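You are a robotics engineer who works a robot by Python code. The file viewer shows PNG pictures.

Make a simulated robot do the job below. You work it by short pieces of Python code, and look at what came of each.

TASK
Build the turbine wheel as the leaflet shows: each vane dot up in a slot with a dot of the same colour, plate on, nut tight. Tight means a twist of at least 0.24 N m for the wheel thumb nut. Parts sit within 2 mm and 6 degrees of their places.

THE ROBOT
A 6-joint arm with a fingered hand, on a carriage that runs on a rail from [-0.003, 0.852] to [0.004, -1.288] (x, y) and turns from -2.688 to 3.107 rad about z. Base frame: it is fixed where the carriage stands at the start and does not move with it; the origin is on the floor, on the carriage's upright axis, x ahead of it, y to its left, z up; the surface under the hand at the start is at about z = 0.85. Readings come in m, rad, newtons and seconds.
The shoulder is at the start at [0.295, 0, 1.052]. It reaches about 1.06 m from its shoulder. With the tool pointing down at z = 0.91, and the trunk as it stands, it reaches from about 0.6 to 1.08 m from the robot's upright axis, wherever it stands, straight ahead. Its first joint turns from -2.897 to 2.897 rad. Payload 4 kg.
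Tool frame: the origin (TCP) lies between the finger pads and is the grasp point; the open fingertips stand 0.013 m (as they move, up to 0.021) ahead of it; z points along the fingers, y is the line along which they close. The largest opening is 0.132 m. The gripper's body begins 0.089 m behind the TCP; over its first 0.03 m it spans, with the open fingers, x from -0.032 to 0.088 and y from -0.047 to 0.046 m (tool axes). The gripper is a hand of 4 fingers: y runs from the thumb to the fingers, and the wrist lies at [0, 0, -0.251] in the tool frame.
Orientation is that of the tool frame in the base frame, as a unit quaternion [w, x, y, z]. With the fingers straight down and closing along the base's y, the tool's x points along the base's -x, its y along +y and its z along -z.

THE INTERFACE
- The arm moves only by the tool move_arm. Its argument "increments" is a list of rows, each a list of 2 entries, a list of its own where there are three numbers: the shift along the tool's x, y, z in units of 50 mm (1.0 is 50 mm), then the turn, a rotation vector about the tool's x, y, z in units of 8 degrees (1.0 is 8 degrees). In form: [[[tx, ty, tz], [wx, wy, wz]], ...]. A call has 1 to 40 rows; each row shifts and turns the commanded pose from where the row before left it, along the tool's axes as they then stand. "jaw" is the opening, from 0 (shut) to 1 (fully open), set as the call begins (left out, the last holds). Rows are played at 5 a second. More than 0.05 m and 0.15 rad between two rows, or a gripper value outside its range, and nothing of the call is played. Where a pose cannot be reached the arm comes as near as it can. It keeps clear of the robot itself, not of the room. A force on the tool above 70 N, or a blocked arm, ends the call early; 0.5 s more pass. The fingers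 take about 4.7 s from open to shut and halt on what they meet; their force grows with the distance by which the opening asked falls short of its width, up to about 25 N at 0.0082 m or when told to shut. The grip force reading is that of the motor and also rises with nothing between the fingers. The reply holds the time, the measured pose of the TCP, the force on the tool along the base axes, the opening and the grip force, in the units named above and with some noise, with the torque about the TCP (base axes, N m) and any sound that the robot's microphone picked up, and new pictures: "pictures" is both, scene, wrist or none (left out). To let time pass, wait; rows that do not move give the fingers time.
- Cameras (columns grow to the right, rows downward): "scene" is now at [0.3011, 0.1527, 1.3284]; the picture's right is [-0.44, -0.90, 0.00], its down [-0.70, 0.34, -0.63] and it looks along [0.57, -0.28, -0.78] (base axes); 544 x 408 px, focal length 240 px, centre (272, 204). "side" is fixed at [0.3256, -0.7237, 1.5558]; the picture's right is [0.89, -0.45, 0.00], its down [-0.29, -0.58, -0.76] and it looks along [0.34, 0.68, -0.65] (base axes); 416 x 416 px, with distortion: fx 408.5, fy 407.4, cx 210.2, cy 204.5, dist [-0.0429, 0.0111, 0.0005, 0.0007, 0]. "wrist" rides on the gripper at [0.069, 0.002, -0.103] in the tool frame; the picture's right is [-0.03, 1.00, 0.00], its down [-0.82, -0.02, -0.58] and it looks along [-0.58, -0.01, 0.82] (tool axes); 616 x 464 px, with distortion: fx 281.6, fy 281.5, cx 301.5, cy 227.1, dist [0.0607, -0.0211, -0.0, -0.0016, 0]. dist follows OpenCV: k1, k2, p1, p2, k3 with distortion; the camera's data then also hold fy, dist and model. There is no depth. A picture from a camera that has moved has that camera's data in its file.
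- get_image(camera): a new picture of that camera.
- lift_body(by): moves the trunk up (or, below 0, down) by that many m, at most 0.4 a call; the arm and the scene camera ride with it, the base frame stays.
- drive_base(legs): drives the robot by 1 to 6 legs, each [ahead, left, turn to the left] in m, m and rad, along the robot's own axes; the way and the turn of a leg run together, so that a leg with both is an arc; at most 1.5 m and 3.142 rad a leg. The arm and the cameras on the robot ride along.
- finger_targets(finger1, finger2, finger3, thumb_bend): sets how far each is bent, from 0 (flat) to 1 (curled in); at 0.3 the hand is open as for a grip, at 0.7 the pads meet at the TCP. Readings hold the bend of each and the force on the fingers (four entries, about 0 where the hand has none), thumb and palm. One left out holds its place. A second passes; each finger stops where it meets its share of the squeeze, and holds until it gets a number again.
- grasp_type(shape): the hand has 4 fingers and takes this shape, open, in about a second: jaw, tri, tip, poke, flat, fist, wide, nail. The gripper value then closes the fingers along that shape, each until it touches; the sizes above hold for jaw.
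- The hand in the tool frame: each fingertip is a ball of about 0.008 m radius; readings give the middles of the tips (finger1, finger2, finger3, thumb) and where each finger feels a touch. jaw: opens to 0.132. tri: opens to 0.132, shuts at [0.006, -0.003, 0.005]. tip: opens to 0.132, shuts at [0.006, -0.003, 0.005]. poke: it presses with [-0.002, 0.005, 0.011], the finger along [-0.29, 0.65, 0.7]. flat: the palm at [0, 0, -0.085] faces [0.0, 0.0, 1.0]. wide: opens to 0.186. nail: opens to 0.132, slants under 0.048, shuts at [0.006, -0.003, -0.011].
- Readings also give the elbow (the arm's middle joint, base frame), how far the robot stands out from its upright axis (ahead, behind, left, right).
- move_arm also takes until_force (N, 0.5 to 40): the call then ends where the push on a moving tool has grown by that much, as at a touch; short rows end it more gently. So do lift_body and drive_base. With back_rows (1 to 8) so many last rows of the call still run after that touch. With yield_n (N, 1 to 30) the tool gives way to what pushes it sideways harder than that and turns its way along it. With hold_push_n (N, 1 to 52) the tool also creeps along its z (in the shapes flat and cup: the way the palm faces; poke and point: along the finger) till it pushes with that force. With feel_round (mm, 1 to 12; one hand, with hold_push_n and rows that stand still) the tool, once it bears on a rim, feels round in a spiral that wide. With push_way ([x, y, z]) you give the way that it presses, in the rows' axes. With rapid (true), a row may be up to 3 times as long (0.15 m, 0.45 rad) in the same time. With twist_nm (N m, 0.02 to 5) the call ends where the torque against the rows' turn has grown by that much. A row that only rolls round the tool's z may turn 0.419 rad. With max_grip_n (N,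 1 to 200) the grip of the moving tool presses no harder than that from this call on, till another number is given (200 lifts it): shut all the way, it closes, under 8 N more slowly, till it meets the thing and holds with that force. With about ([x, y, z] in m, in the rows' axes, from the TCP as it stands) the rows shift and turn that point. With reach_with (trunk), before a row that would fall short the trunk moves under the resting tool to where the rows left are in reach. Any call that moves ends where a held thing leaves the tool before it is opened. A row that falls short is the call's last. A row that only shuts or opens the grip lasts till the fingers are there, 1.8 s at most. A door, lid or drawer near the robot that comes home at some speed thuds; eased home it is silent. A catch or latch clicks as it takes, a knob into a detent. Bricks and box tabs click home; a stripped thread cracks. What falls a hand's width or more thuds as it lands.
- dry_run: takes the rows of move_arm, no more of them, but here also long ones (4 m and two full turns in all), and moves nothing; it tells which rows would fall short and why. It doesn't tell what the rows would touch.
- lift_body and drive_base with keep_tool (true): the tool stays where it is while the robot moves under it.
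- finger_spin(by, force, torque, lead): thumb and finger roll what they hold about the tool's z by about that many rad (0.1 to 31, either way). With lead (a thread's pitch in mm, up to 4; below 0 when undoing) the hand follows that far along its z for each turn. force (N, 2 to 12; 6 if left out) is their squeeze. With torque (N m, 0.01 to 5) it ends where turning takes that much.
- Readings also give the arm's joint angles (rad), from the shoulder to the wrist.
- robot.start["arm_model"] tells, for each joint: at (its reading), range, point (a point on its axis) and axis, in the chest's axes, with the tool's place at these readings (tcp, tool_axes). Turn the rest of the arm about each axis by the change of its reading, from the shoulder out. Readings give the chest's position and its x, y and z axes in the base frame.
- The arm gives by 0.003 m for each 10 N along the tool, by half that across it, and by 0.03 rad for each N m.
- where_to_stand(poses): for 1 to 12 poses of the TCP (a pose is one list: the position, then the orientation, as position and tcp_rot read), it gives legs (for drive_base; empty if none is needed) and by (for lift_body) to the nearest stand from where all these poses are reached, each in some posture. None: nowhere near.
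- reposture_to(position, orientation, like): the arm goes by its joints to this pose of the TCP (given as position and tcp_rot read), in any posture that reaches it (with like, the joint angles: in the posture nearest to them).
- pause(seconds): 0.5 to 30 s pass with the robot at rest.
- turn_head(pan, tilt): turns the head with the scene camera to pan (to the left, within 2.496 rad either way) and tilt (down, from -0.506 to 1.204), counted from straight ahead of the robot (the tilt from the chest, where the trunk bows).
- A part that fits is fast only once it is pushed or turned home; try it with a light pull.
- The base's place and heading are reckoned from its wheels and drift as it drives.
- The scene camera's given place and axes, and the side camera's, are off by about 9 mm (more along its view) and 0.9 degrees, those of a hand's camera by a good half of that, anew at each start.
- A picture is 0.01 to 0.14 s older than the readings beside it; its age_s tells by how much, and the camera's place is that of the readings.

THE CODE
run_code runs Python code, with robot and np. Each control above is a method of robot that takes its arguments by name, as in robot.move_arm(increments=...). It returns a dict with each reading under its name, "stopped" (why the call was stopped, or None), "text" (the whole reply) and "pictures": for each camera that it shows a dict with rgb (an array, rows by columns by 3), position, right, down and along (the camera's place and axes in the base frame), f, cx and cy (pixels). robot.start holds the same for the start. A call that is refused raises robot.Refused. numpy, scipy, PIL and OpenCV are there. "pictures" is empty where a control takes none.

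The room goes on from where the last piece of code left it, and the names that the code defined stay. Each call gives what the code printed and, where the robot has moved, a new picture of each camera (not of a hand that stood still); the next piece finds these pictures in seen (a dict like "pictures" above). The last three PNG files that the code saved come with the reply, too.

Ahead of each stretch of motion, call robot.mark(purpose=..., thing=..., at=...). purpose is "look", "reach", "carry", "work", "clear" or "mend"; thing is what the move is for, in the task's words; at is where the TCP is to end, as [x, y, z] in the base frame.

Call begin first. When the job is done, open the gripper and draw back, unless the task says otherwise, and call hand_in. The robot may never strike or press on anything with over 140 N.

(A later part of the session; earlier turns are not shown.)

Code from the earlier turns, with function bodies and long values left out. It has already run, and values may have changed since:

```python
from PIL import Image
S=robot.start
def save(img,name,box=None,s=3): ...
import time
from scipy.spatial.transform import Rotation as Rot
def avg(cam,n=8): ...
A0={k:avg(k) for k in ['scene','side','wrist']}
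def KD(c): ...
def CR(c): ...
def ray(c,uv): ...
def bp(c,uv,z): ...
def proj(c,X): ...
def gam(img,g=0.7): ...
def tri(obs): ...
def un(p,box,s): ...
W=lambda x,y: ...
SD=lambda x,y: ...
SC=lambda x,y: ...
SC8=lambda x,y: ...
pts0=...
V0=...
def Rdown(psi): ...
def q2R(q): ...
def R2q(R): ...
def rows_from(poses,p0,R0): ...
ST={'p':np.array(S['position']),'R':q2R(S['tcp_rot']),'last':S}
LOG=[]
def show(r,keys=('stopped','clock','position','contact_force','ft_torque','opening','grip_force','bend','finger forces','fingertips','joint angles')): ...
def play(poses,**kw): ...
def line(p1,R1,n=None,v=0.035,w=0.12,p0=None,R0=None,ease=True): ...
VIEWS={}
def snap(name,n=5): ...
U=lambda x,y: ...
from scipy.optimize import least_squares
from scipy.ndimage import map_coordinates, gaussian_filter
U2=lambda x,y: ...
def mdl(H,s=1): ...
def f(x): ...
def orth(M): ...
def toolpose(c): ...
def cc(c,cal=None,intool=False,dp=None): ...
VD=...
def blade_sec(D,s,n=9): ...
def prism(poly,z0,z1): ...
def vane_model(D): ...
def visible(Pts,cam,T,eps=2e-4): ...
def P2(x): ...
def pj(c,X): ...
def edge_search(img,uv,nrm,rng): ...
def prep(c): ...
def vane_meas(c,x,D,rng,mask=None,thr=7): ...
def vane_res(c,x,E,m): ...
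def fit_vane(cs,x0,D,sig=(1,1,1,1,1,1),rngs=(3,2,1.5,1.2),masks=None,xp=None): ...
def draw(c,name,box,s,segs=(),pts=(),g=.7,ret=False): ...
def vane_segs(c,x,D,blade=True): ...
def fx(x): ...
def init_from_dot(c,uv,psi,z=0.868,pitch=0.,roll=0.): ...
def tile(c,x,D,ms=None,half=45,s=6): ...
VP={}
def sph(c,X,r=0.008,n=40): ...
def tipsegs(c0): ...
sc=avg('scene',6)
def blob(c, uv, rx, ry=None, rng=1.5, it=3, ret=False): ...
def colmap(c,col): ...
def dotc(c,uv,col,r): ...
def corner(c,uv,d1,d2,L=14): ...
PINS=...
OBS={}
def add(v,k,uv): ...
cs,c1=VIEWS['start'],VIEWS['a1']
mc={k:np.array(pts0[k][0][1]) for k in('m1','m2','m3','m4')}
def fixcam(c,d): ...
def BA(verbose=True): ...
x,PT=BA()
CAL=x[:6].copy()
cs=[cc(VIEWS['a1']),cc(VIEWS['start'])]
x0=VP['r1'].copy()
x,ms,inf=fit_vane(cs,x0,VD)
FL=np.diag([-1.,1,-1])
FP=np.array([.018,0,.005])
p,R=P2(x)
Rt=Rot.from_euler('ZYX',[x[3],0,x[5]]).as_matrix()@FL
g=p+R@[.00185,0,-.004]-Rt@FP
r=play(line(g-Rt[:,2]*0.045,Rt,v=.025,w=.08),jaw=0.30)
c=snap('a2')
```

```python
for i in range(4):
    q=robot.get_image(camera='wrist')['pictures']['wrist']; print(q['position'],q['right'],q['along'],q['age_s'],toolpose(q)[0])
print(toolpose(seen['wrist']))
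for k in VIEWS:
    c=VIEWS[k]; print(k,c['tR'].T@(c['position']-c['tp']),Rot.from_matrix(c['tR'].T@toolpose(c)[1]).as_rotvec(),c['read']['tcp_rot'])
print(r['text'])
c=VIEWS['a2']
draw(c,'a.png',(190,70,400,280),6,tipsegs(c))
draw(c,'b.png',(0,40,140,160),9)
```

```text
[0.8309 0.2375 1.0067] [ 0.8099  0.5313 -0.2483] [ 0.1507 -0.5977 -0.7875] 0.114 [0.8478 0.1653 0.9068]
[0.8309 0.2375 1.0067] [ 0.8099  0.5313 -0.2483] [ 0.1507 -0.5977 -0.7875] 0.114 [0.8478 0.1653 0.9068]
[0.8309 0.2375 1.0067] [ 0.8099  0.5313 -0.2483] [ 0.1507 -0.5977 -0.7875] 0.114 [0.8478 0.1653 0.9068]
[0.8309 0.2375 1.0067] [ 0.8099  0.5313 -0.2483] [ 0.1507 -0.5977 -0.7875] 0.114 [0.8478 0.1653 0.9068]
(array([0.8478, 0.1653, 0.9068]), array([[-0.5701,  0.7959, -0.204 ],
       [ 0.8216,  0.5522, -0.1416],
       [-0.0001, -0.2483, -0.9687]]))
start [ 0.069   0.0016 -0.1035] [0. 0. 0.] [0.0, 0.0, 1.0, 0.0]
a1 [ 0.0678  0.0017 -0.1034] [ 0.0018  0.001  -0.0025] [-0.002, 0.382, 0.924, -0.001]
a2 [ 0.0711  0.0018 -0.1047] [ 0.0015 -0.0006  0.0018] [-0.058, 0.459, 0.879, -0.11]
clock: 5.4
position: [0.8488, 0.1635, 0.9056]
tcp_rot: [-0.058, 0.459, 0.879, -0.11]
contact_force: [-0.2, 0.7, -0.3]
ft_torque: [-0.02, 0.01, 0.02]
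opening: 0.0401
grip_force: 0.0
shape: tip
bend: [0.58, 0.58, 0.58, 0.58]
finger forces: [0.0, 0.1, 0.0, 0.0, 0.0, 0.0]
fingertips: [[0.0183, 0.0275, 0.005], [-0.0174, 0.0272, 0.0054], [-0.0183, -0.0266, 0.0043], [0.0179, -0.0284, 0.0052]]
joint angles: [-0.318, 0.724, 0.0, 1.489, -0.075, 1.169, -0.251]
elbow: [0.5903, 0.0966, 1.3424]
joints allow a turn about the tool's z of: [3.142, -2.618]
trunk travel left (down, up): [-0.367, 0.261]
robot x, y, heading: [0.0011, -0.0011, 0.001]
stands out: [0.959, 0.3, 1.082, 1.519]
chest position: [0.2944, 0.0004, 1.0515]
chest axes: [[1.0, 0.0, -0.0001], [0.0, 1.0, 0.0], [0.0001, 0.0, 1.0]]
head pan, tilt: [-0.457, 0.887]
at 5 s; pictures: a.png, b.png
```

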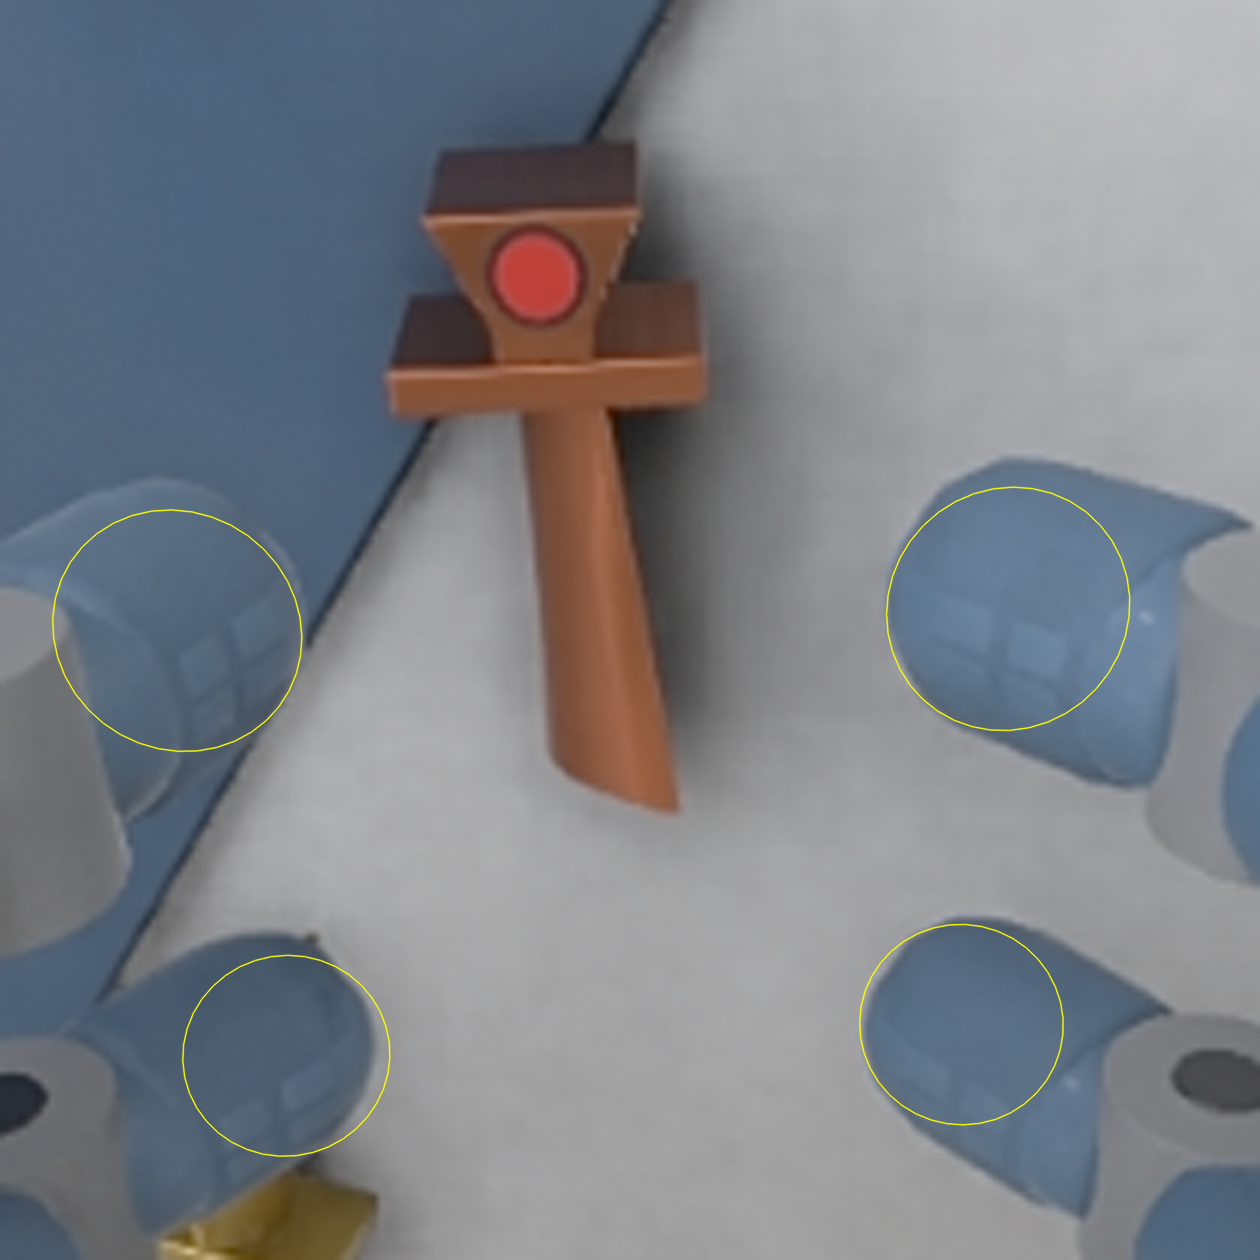

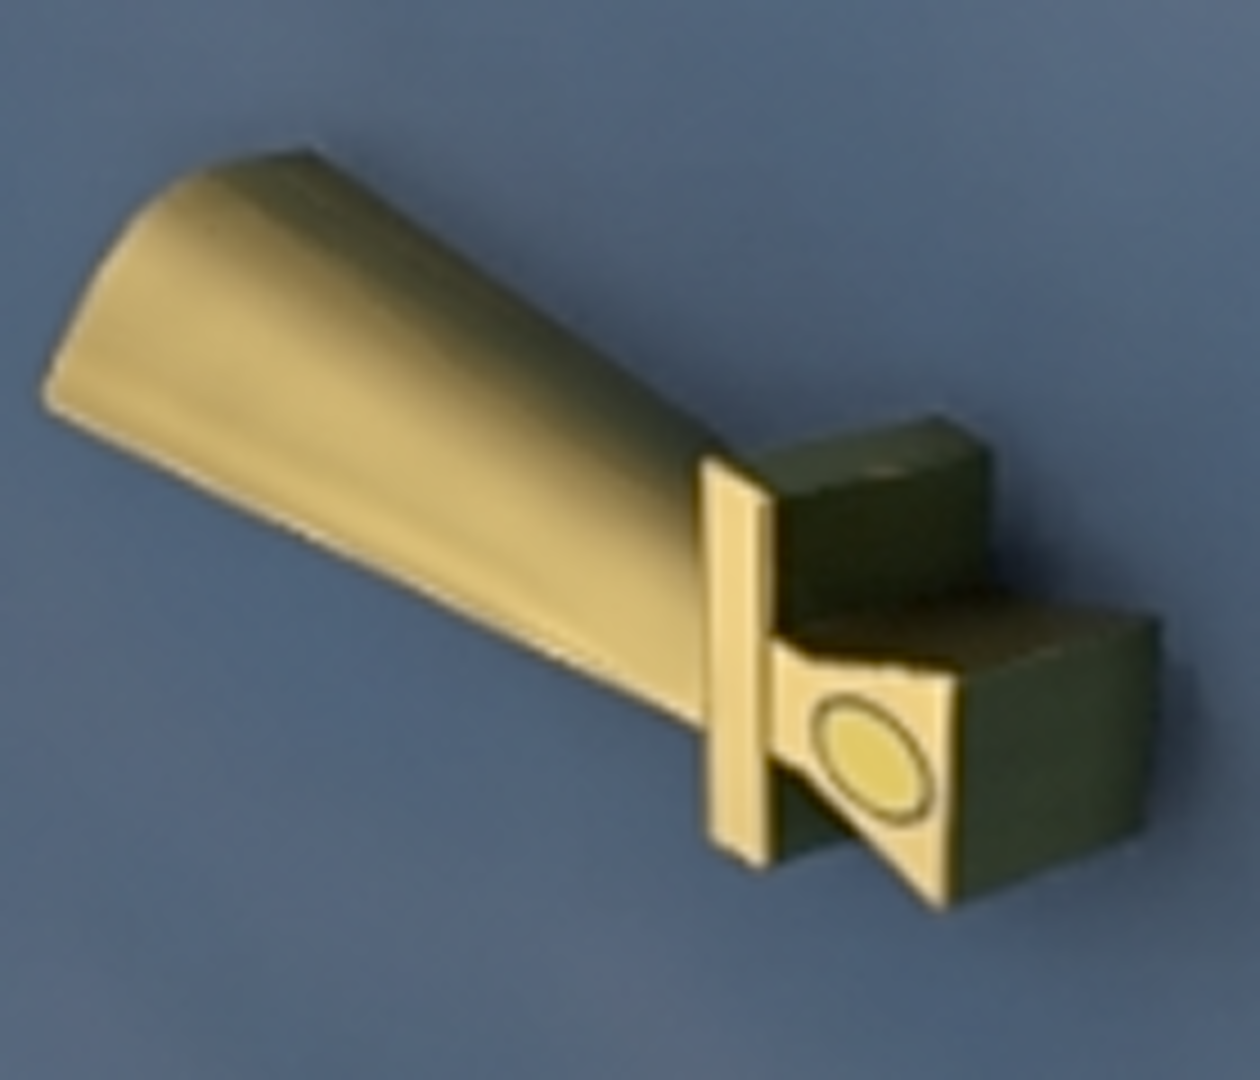

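```python
c2=VIEWS['a2']
PINS['a2']=[blob(c2,u,*r) for u,r in [((412,165.5),(10.5,4.5)),((392.5,250),(8.5,5)),((189,253.5),(8.5,5))]]+[None]
for k,uv,r in [('y2',(96.5,124),9.5),('r1',(279,115.5),10),('r2',(254,335.5),5.5),('y4',(229.5,289.5),6),('b3',(23,202),7.5)]: add('a2',k,dotc(c2,uv,k[0],r))
add('a2','y2',blob(c2,(96.5,124),6,6.5,it=5))
add('a2','nut',blob(c2,(218,379.5),4.5,3.5)); add('a1','nut',blob(VIEWS['a1'],OBS['nut']['a1'],4,2.5))
print({k:OBS[k]['a2'] for k in OBS if 'a2' in OBS[k]},PINS['a2'])
x,PT=BA(); print(x[19+2*len(PINS):][:18].reshape(-1,6))
for k in ['m1','m2','m3','m4','y1','y2','y3','y4','b1','b3','r1','r2','nut']: print(k,PT[k])
draw(c2,'a.png',(0,80,460,420),3,pts=[([OBS[k]['a2'] for k in OBS if 'a2' in OBS[k]]+PINS['a2'][:3],(0,255,0))])
```

```text
{'b3': array([ 24.0413, 201.3306]), 'y2': array([ 95.8581, 124.4044]), 'y4': array([228.6338, 289.493 ]), 'r1': array([278.9345, 115.6886]), 'r2': array([253.4979, 337.2089]), 'nut': array([218.3081, 379.0271])} [array([411.7929, 165.2466]), array([393.3247, 249.7447]), array([188.7647, 253.8308]), None]
start 14 rms 0.15 {'m1': [-0.1, 0.5]}
a1 8 rms 0.12 {}
a2 6 rms 0.21 {'nut': [0.1, 0.7]}
side 21 rms 0.15 {}
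scene 22 rms 0.3 {'y1': [-0.6, -0.7], 'y2': [0.5, -0.3], 'stud': [-0.2, -1.3]}
pins a1 0.0489 -0.0147 [ 0.09  0.05 -0.07 -0.04  0.03 -0.01]
pins start 0.0683 -0.0186 [-0.02 -0.   -0.02  0.  ]
pins a2 0.0412 -0.0134 [ 0.02 -0.04 -0.04 -0.01 -0.01  0.03]
cal [-0.0045  0.0038  0.0024 -0.0047  0.0008 -0.0036] sd [0.0016 0.0002 0.0038 0.0015 0.0019 0.0012] xp 0.008565928034280478
[ 0.0009 -0.0005 -0.002   0.0077  0.0011  0.0064 -0.0137  0.0067  0.0145 -0.0051  0.005  -0.0148]
[[ 0.0001 -0.      0.     -0.0001 -0.0002  0.0002]
 [-0.0008  0.0014 -0.      0.0005  0.0003 -0.0001]
 [ 0.0002 -0.0006 -0.     -0.0002 -0.0002  0.0001]]
m1 [ 0.6264 -0.0217  0.8528]
m2 [0.6251 0.2679 0.8537]
m3 [0.8139 0.2683 0.8558]
m4 [ 0.8156 -0.0201  0.8539]
y1 [ 0.5981 -0.0066  0.8692]
y2 [0.7376 0.1137 0.873 ]
y3 [0.7711 0.2392 0.8726]
y4 [0.8523 0.0423 0.8689]
b1 [0.5674 0.2721 0.8713]
b3 [0.6946 0.0102 0.8728]
r1 [0.8188 0.1819 0.8724]
r2 [0.8964 0.0031 0.8692]
nut [ 0.9075 -0.1069  0.8691]
at 5 s; pictures: a.png
```

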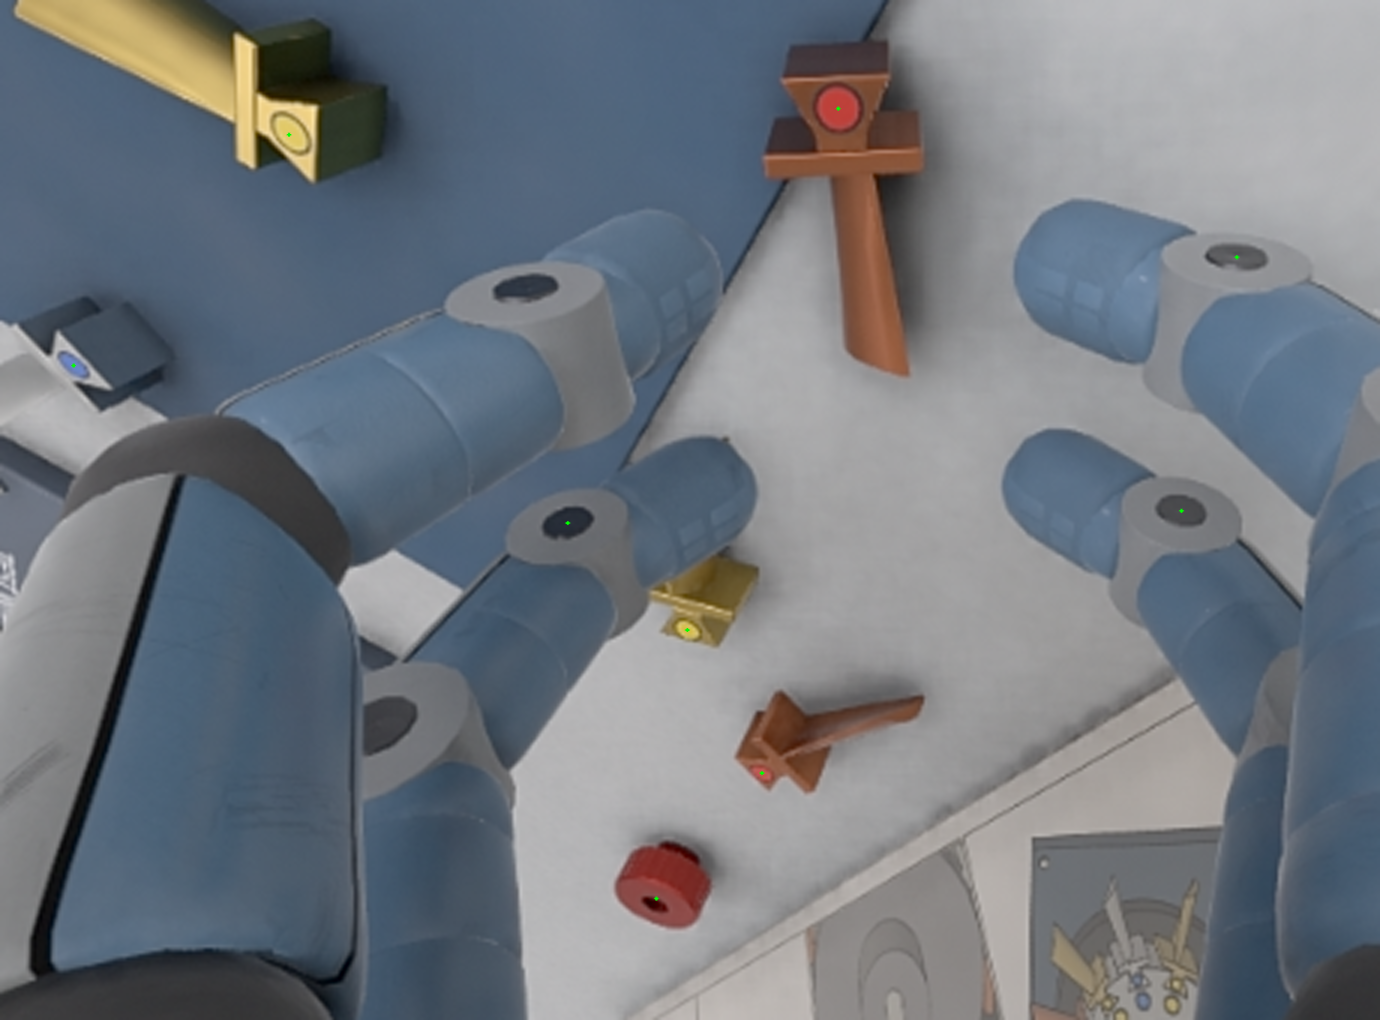

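```python
AM=S['arm_model']
def FK(q,chest=(0.2944,0.0004,1.0515)):
    R=np.eye(3);t=np.zeros(3)
    for i in range(7):
        a=np.array(AM['axis'][i]); 
        if not a.any(): continue
        Ri=Rot.from_rotvec(a/np.linalg.norm(a)*(q[i]-AM['at'][i])).as_matrix(); pt=np.array(AM['point'][i]); t=t+R@(pt-Ri@pt); R=R@Ri
    return R@AM['tcp']+t+chest,R@np.array(AM['tool_axes']).T
for (p,R,r),v in zip(LOG,['a1','a2']):
    fp,fR=FK(r['joint angles']); tp,tR=toolpose(VIEWS[v]); rv=lambda A:(1000*Rot.from_matrix(A@R.T).as_rotvec()).round(1)
    print('read',(1000*(r['position']-p)).round(1),rv(q2R(r['tcp_rot'])),'fk',(1000*(fp-p)).round(1),rv(fR),'cam',(1000*(tp-p)).round(1),rv(tR))
del OBS['nut']['a2']
DK=['Lr','wb','wn','ln','tp','wp','H','xd']
VV={'y2':['a1','a2'],'r1':['a1','a2'],'r2':['a1','a2'],'y3':['a1'],'y4':['a1']}
def BA2(sp=.001,sr=.002,rng=1.5,fitD=True,verbose=True):
    global CAL,PT,DP
    ks=[k for k in OBS if len(OBS[k])>1]; vs=[v for v in VIEWS if any(v in OBS[k] for k in ks)]; pv=list(PINS); vk=list(VV)
    for k in ks:
        if k not in PT: PT[k]=tri([(cc(VIEWS[v]) if v in VIEWS else A0[v],uv) for v,uv in OBS[k].items()])[0]
    M={(k,v):vane_meas(cc(VIEWS[v],dp=DP.get(v)),fit_vane([cc(VIEWS[v],dp=DP.get(v))],VP[k],VD)[0],VD,rng) for k in vk for v in VV[k]}
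    x0=np.r_[CAL,FIX,0.0105,np.ravel([[VIEWS[v]['read']['opening']/2+.016,-.015] for v in pv]),np.ravel([DP.get(v,np.zeros(6)) for v in vs]),np.ravel([PT[k] for k in ks]),np.ravel([VP[k] for k in vk]),[VD[k]/1000 for k in DK]]
    o1=19;o2=o1+2*len(pv);o3=o2+6*len(vs);o4=o3+3*len(ks);o5=o4+6*len(vk)
    def f(x,pr=False):
        cams={v:cc(VIEWS[v],x[:6],dp=x[o2+6*i:o2+6*i+6]) for i,v in enumerate(vs)}; cams['side']=fixcam(A0['side'],x[6:12]); cams['scene']=fixcam(A0['scene'],x[12:18]); X=x[o3:o4].reshape(-1,3)
        r=[x[:6]/([.004]*3+[.007]*3),x[6:18]/(([.008]*3+[.012]*3)*2),[(x[18]-.0105)/.001],x[o2:o3]/(([sp]*3+[sr]*3)*len(vs))]
        for v,cm in cams.items():
            ii=[i for i,k in enumerate(ks) if v in OBS[k]]; e=pj(cm,X[ii])-[OBS[ks[i]][v] for i in ii]; r.append(e.ravel()/(.15 if v in VIEWS else .35))
            if pr: print(v,len(ii),'rms',np.sqrt((e**2).mean()).round(2),{ks[i]:ee.round(1).tolist() for i,ee in zip(ii,e) if abs(ee).max()>.5})
        for i,v in enumerate(pv):
            y,z=x[o1+2*i:o1+2*i+2]; u=pj(cc(VIEWS[v],x[:6],True),[[.018+x[18],y,z],[-.018+x[18],y,z],[-.018+x[18],-y,z]])
            e=np.concatenate([a-b for a,b in zip(u,PINS[v]) if b is not None]); r.append(e/.15)
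            if pr: print('pins',v,round(y,4),round(z,4),e.round(2),'link',np.hypot(y-VIEWS[v]['read']['opening']/2-.008,z-.005).round(4))
        D=dict(VD);D.update(zip(DK,x[o5:]*1000)); E=vane_edges(D)
        for i,k in enumerate(vk):
            y=x[o4+6*i:o4+6*i+6]; p,R=P2(y); r.append((p+R@[-D['xd']/1000,0,.0002]-X[ks.index(k)])/.0001)
            for v in VV[k]:
                e=vane_res(cams[v],y,E,M[k,v]); r.append(e/.6)
                if pr: print(k,v,len(e),np.sqrt((e**2).mean()).round(2),fx(y))
        return np.concatenate(r)
    s=least_squares(f,x0,loss='soft_l1',x_scale=.001,max_nfev=25); x=s.x; sd=np.sqrt(np.diag(np.linalg.inv(s.jac.T@s.jac)))
    CAL=x[:6].copy(); FIX[:]=x[6:18]; PT.update(zip(ks,x[o3:o4].reshape(-1,3))); DP.update(zip(vs,x[o2:o3].reshape(-1,6))); VP.update(zip(vk,x[o4:o5].reshape(-1,6))); VD.update(zip(DK,x[o5:]*1000))
    if verbose: f(x,True); print('cal',x[:6],'sd',sd[:6],'xp',x[18]); print({k:round(float(VD[k]),2) for k in DK}); print({v:(1000*DP[v]).round(1).tolist() for v in vs})
def vane_edges(D):
    Lr,wb,wn,ln,tp,wp,H=[D[k] for k in('Lr','wb','wn','ln','tp','wp','H')]
    return np.array([[e[0],e[1]] for e in prism([(-Lr,-wb),(-ln,-wn),(0,-wn),(0,-wp),(tp,-wp),(tp,wp),(0,wp),(0,wn),(-ln,wn),(-Lr,wb)],-H,0)[1]],float)/1000
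FIX=x[6:18].copy(); CAL=x[:6].copy(); DP=dict(zip(['start','a1','a2'],x[19+2*len(PINS):][:18].reshape(-1,6)))
for k in DK: VD[k]*=0.96
for k in VV: VP[k][:3]=PT[k]+P2(VP[k])[1]@[.0072,0,0]
BA2(verbose=False); BA2()
```

```text
read [ 0.4 -0.2  0.2] [-0.3  4.5  1.4] fk [ 0.   0.3 -0.4] [-0.5  6.6  4.5] cam [ 1.2 -0.9  0. ] [-0.9  6.4  3.8]
read [ 1.6 -0.2 -0.2] [ 1.9 -1.   1.4] fk [0.3 0.5 0. ] [ 2.5 -1.2 -0.3] cam [0.7 1.5 1. ] [ 0.2 -0.4 -0.2]
start 14 rms 0.12 {}
a1 8 rms 0.05 {}
a2 5 rms 0.16 {}
side 21 rms 0.16 {}
scene 22 rms 0.31 {'y1': [-0.4, -0.7], 'y2': [0.7, -0.2], 'stud': [-0.2, -1.3]}
pins a1 0.0493 -0.0148 [-0.13  1.76  0.2  -0.08  2.44  0.02] link 0.0231
pins start 0.072 -0.015 [ 2.16 -3.23 -0.14 -6.06] link 0.0201
pins a2 0.0415 -0.0135 [-0.11  1.63  0.21 -0.07  2.38  0.02] link 0.0228
y2 a1 57 0.26 [   0.7304    0.1129    0.8721 -175.1      -1.1       1.9   ]
y2 a2 237 0.37 [   0.7304    0.1129    0.8721 -175.1      -1.1       1.9   ]
r1 a1 110 0.21 [  0.8227   0.1762   0.872  -55.2      5.3    -14.4   ]
r1 a2 194 0.29 [  0.8227   0.1762   0.872  -55.2      5.3    -14.4   ]
r2 a1 60 0.3 [ 0.8988  0.0095  0.8692 68.6    -0.2     0.7   ]
r2 a2 107 0.24 [ 0.8988  0.0095  0.8692 68.6    -0.2     0.7   ]
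y3 a1 49 0.26 [   0.7696    0.2327    0.8731 -100.6      -2.3       6.5   ]
y4 a1 62 0.31 [  0.8489   0.0486   0.8688 118.3      1.7     -1.2   ]
cal [-0.0032  0.0033  0.0008 -0.0051  0.0012 -0.0033] sd [0.0023 0.0011 0.0035 0.003  0.0032 0.0026] xp 0.008599450784249289
{'Lr': 11.45, 'wb': 8.27, 'wn': 3.97, 'ln': 2.28, 'tp': 3.8, 'wp': 12.68, 'H': 17.26, 'xd': 6.99}
{'start': [0.9, 0.3, -0.4, 0.0, -0.3, 0.7], 'a1': [0.1, 1.1, -0.5, 0.4, 0.1, 0.2], 'a2': [1.0, -1.9, -1.4, 0.1, -0.2, -0.9]}
at 5 s; pictures: none, as the robot has not moved
```

```python
class Sol: pass
_lsq=least_squares
def least_squares(f,x0,loss=None,x_scale=None,max_nfev=None,f_scale=1.,it=15):
    x=np.array(x0,float); h=1e-6
    for i in range(it):
        r=f(x); J=np.array([(f(x+h*e)-r)/h for e in np.eye(len(x))]).T; dx=np.zeros(len(x))
        for j in range(8):
            e=(r+J@dx)/f_scale
            w=np.ones(len(r)) if (loss is None or (i==0 and j==0)) else ((1+e*e)**-.25 if loss=='soft_l1' else (1+e*e)**-.5)
            dx=np.linalg.lstsq(J*w[:,None],-r*w,rcond=None)[0]
        x=x+dx
        if np.abs(J@dx).max()<2e-2*f_scale: break
    s=Sol(); s.x=x; s.fun=f(x); s.jac=J*w[:,None]; return s
t=time.time(); BA2(verbose=False); BA2(); print(time.time()-t)
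for k in ['m1','m2','m3','m4','y1','y2','y3','y4','b1','b3','r1','r2','nut']: print(k,PT[k])
c=cc(VIEWS['a2'],dp=DP['a2'])
Image.fromarray(np.hstack([tile(c,VP['r1'],VD,half=70),tile(c,VP['y2'],VD,half=70)])).save('a.png')
draw(VIEWS['a2'],'b.png',(150,120,440,280),5,tipsegs(VIEWS['a2']))
```

```text
start 14 rms 0.11 {}
a1 8 rms 0.07 {}
a2 5 rms 0.13 {}
side 21 rms 0.15 {}
scene 22 rms 0.31 {'y1': [-0.6, -0.7], 'y2': [0.7, -0.3], 'stud': [-0.2, -1.2]}
pins a1 0.0489 -0.0144 [ 0.06  0.05 -0.04 -0.03  0.03 -0.02] link 0.0225
pins start 0.0683 -0.0182 [-0.01 -0.   -0.01  0.  ] link 0.0238
pins a2 0.0412 -0.0131 [-0.   -0.04 -0.01  0.   -0.01  0.03] link 0.0224
y2 a1 61 0.29 [   0.7295    0.1131    0.8712 -174.7       0.4       0.8   ]
y2 a2 239 0.31 [   0.7295    0.1131    0.8712 -174.7       0.4       0.8   ]
r1 a1 106 0.2 [  0.8218   0.1764   0.8709 -55.2      5.5    -15.2   ]
r1 a2 194 0.27 [  0.8218   0.1764   0.8709 -55.2      5.5    -15.2   ]
r2 a1 61 0.3 [ 0.8976  0.0101  0.8684 69.5     0.1     0.2   ]
r2 a2 107 0.2 [ 0.8976  0.0101  0.8684 69.5     0.1     0.2   ]
y3 a1 99 0.21 [   0.7686    0.2328    0.8724 -100.6      -0.4      10.7   ]
y4 a1 61 0.31 [  0.8479   0.0492   0.8681 117.4      0.9     -0.6   ]
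cal [-0.003   0.0039  0.0026 -0.0043  0.0015 -0.0034] sd [0.0009 0.0002 0.0033 0.0012 0.0021 0.001 ] xp 0.010136180277224282
{'Lr': 11.49, 'wb': 8.24, 'wn': 3.89, 'ln': 1.97, 'tp': 3.81, 'wp': 12.63, 'H': 17.03, 'xd': 7.0}
{'start': [0.6, 0.2, 0.2, 0.3, -0.2, 1.4], 'a1': [-0.8, 0.8, 0.1, -0.1, -0.1, 0.4], 'a2': [0.2, -1.9, -0.5, 0.3, -0.4, -0.9]}
2.496702194213867
m1 [ 0.6252 -0.0215  0.8525]
m2 [0.6242 0.2684 0.8522]
m3 [0.8129 0.2689 0.8549]
m4 [ 0.8145 -0.0197  0.8536]
y1 [ 0.5972 -0.0065  0.8686]
y2 [0.7365 0.1137 0.872 ]
y3 [0.7699 0.2397 0.8725]
y4 [0.8511 0.0429 0.8685]
b1 [0.5664 0.2726 0.8697]
b3 [0.6935 0.0105 0.8721]
r1 [0.8179 0.1821 0.8719]
r2 [0.8952 0.0035 0.8686]
nut [ 0.9064 -0.1061  0.8694]
at 5 s; pictures: a.png, b.png
```

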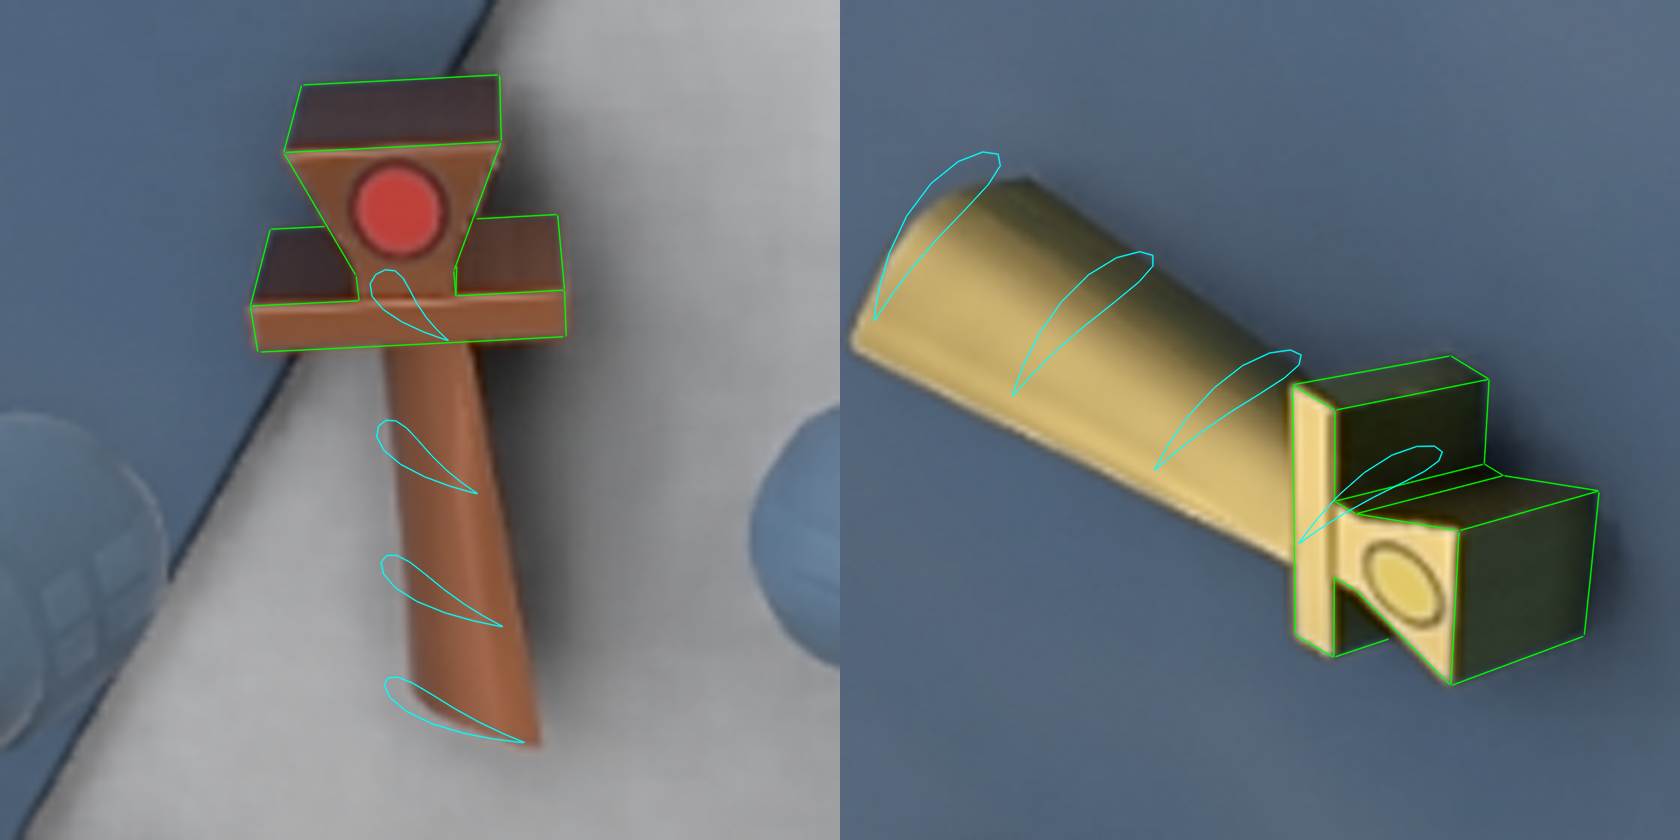

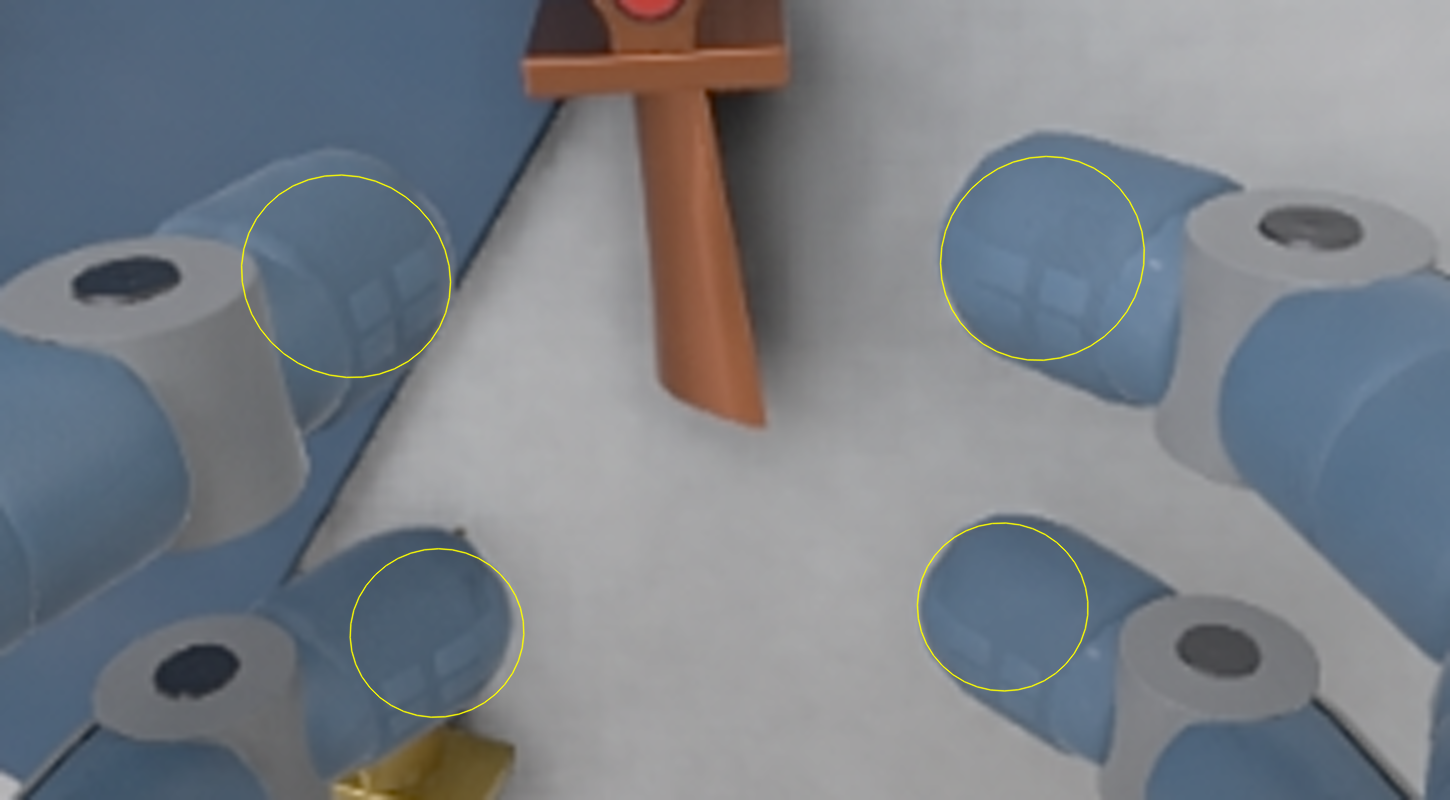

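```python
sc=avg('scene',8); sd=avg('side',8)
def truepose(v):
    p,R=toolpose(VIEWS[v]); d=DP.get(v,np.zeros(6)); return p+d[:3],Rot.from_rotvec(d[3:]).as_matrix()@R
p,R=truepose('a2'); ims=[]
for cam,d,box in [(sc,FIX[:6],(135,125,205,195)),(sd,FIX[6:],(195,110,265,180))]:
    cm=fixcam(cam,d)
    segs=[(sph(cm,p+R@[a,b*.0278,.005]),(255,255,0)) for a in(.018,-.018) for b in(1,-1)]+vane_segs(cm,VP['r1'],VD,False)
    pins=[p+R@[a+.0101,b*.0412,-.0131] for a,b in[(.018,1),(-.018,1),(-.018,-1)]]
    ims.append(draw(cm,None,box,12,segs,[(pj(cm,pins),(255,0,0))],ret=True))
Image.fromarray(np.hstack(ims)).save('a.png')
```

```text
at 5 s; pictures: a.png
```

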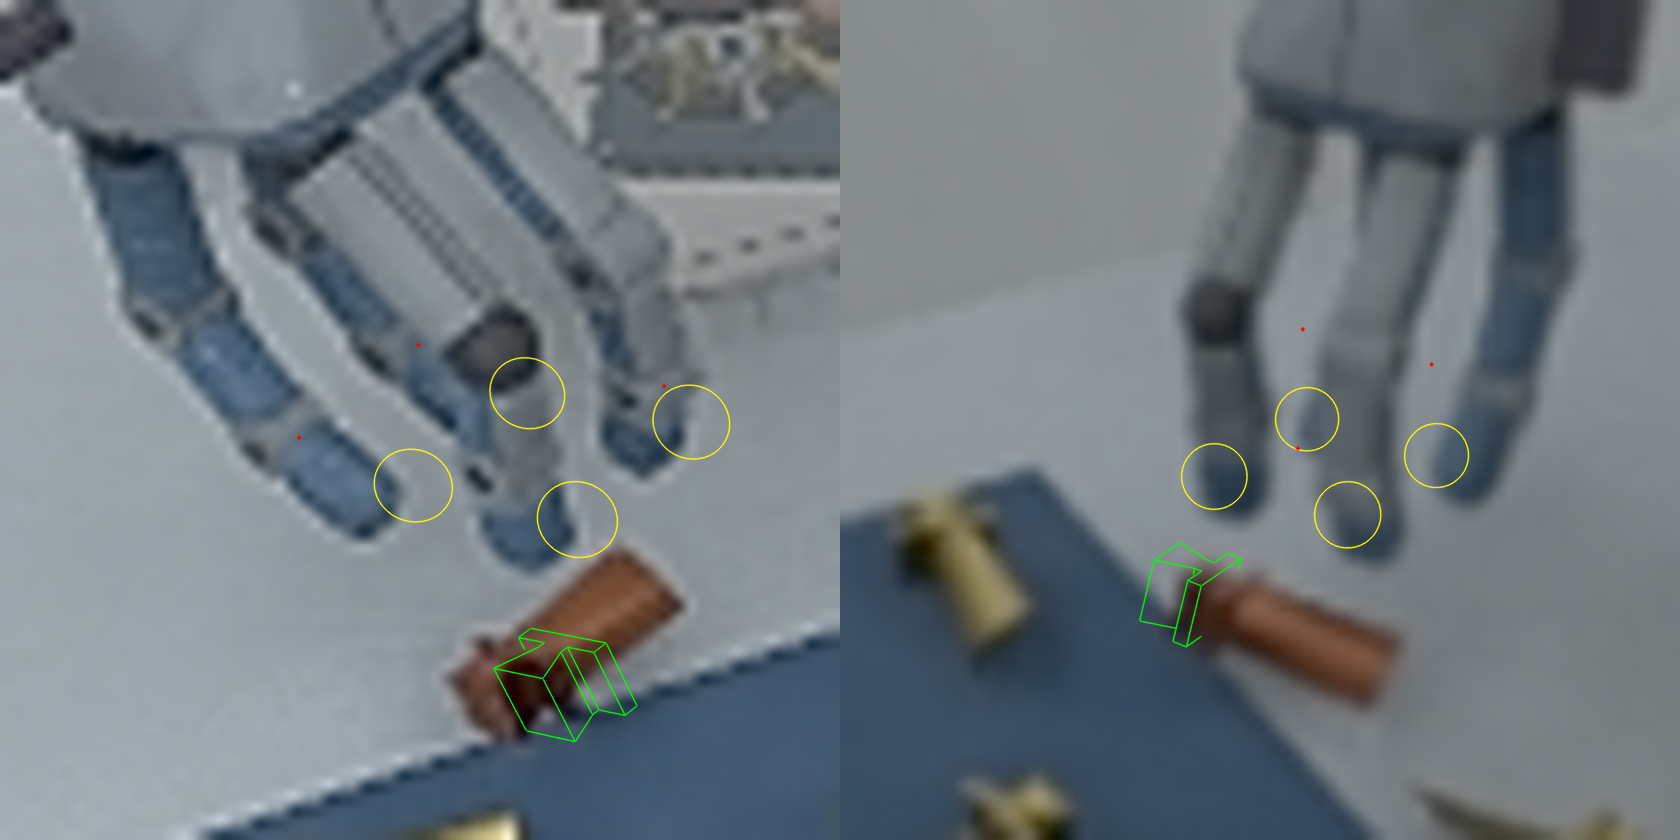

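```python
def fixed(cam,n=6):
    c=avg(cam,n); e=fixcam(A0[cam],FIX[:6] if cam=='side' else FIX[6:]); e['flt']=c['flt']; e['rgb']=c['rgb']; e.pop('sp',None); return e
ims=[]
for cam,box in [('scene',(135,125,205,195)),('side',(195,110,265,180))]:
    cm=fixed(cam)
    segs=[(sph(cm,p+R@[a,b*.0278,.005]),(255,255,0)) for a in(.018,-.018) for b in(1,-1)]+vane_segs(cm,VP['r1'],VD,False)
    pins=[p+R@[a+.0101,b*.0412,-.0131] for a,b in[(.018,1),(-.018,1),(-.018,-1)]]
    ims.append(draw(cm,None,box,12,segs,[(pj(cm,pins),(255,0,0))],ret=True))
Image.fromarray(np.hstack(ims)).save('a.png')
```

```text
at 5 s; pictures: a.png
```

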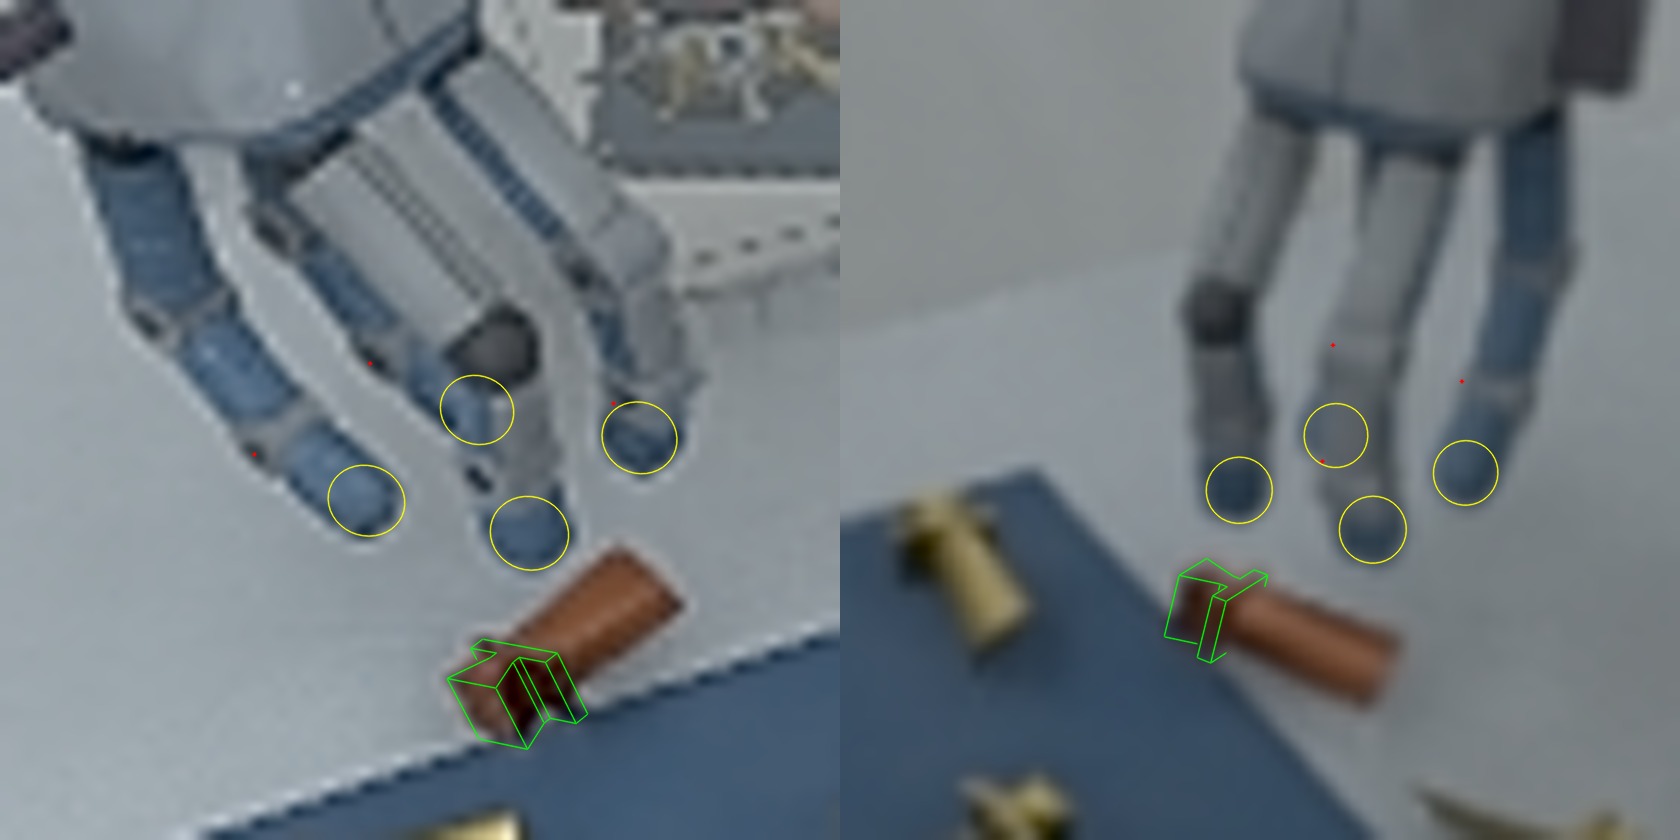

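```python
c2=snap('a2',12); prep(c2); c=cc(c2,dp=DP['a2'])
a=draw(c,None,(238,295,318,355),12,g=.5,ret=True); b=draw(c,None,(238,295,318,355),12,vane_segs(c,VP['r2'],VD),g=.5,ret=True)
Image.fromarray(np.vstack([a,b])).save('a.png')
a=draw(c,None,(205,250,265,305),12,g=.5,ret=True); b=draw(c,None,(205,250,265,305),12,vane_segs(c,VP['y4'],VD),g=.5,ret=True)
Image.fromarray(np.hstack([a,b])).save('b.png')
```

```text
at 5 s; pictures: a.png, b.png
```

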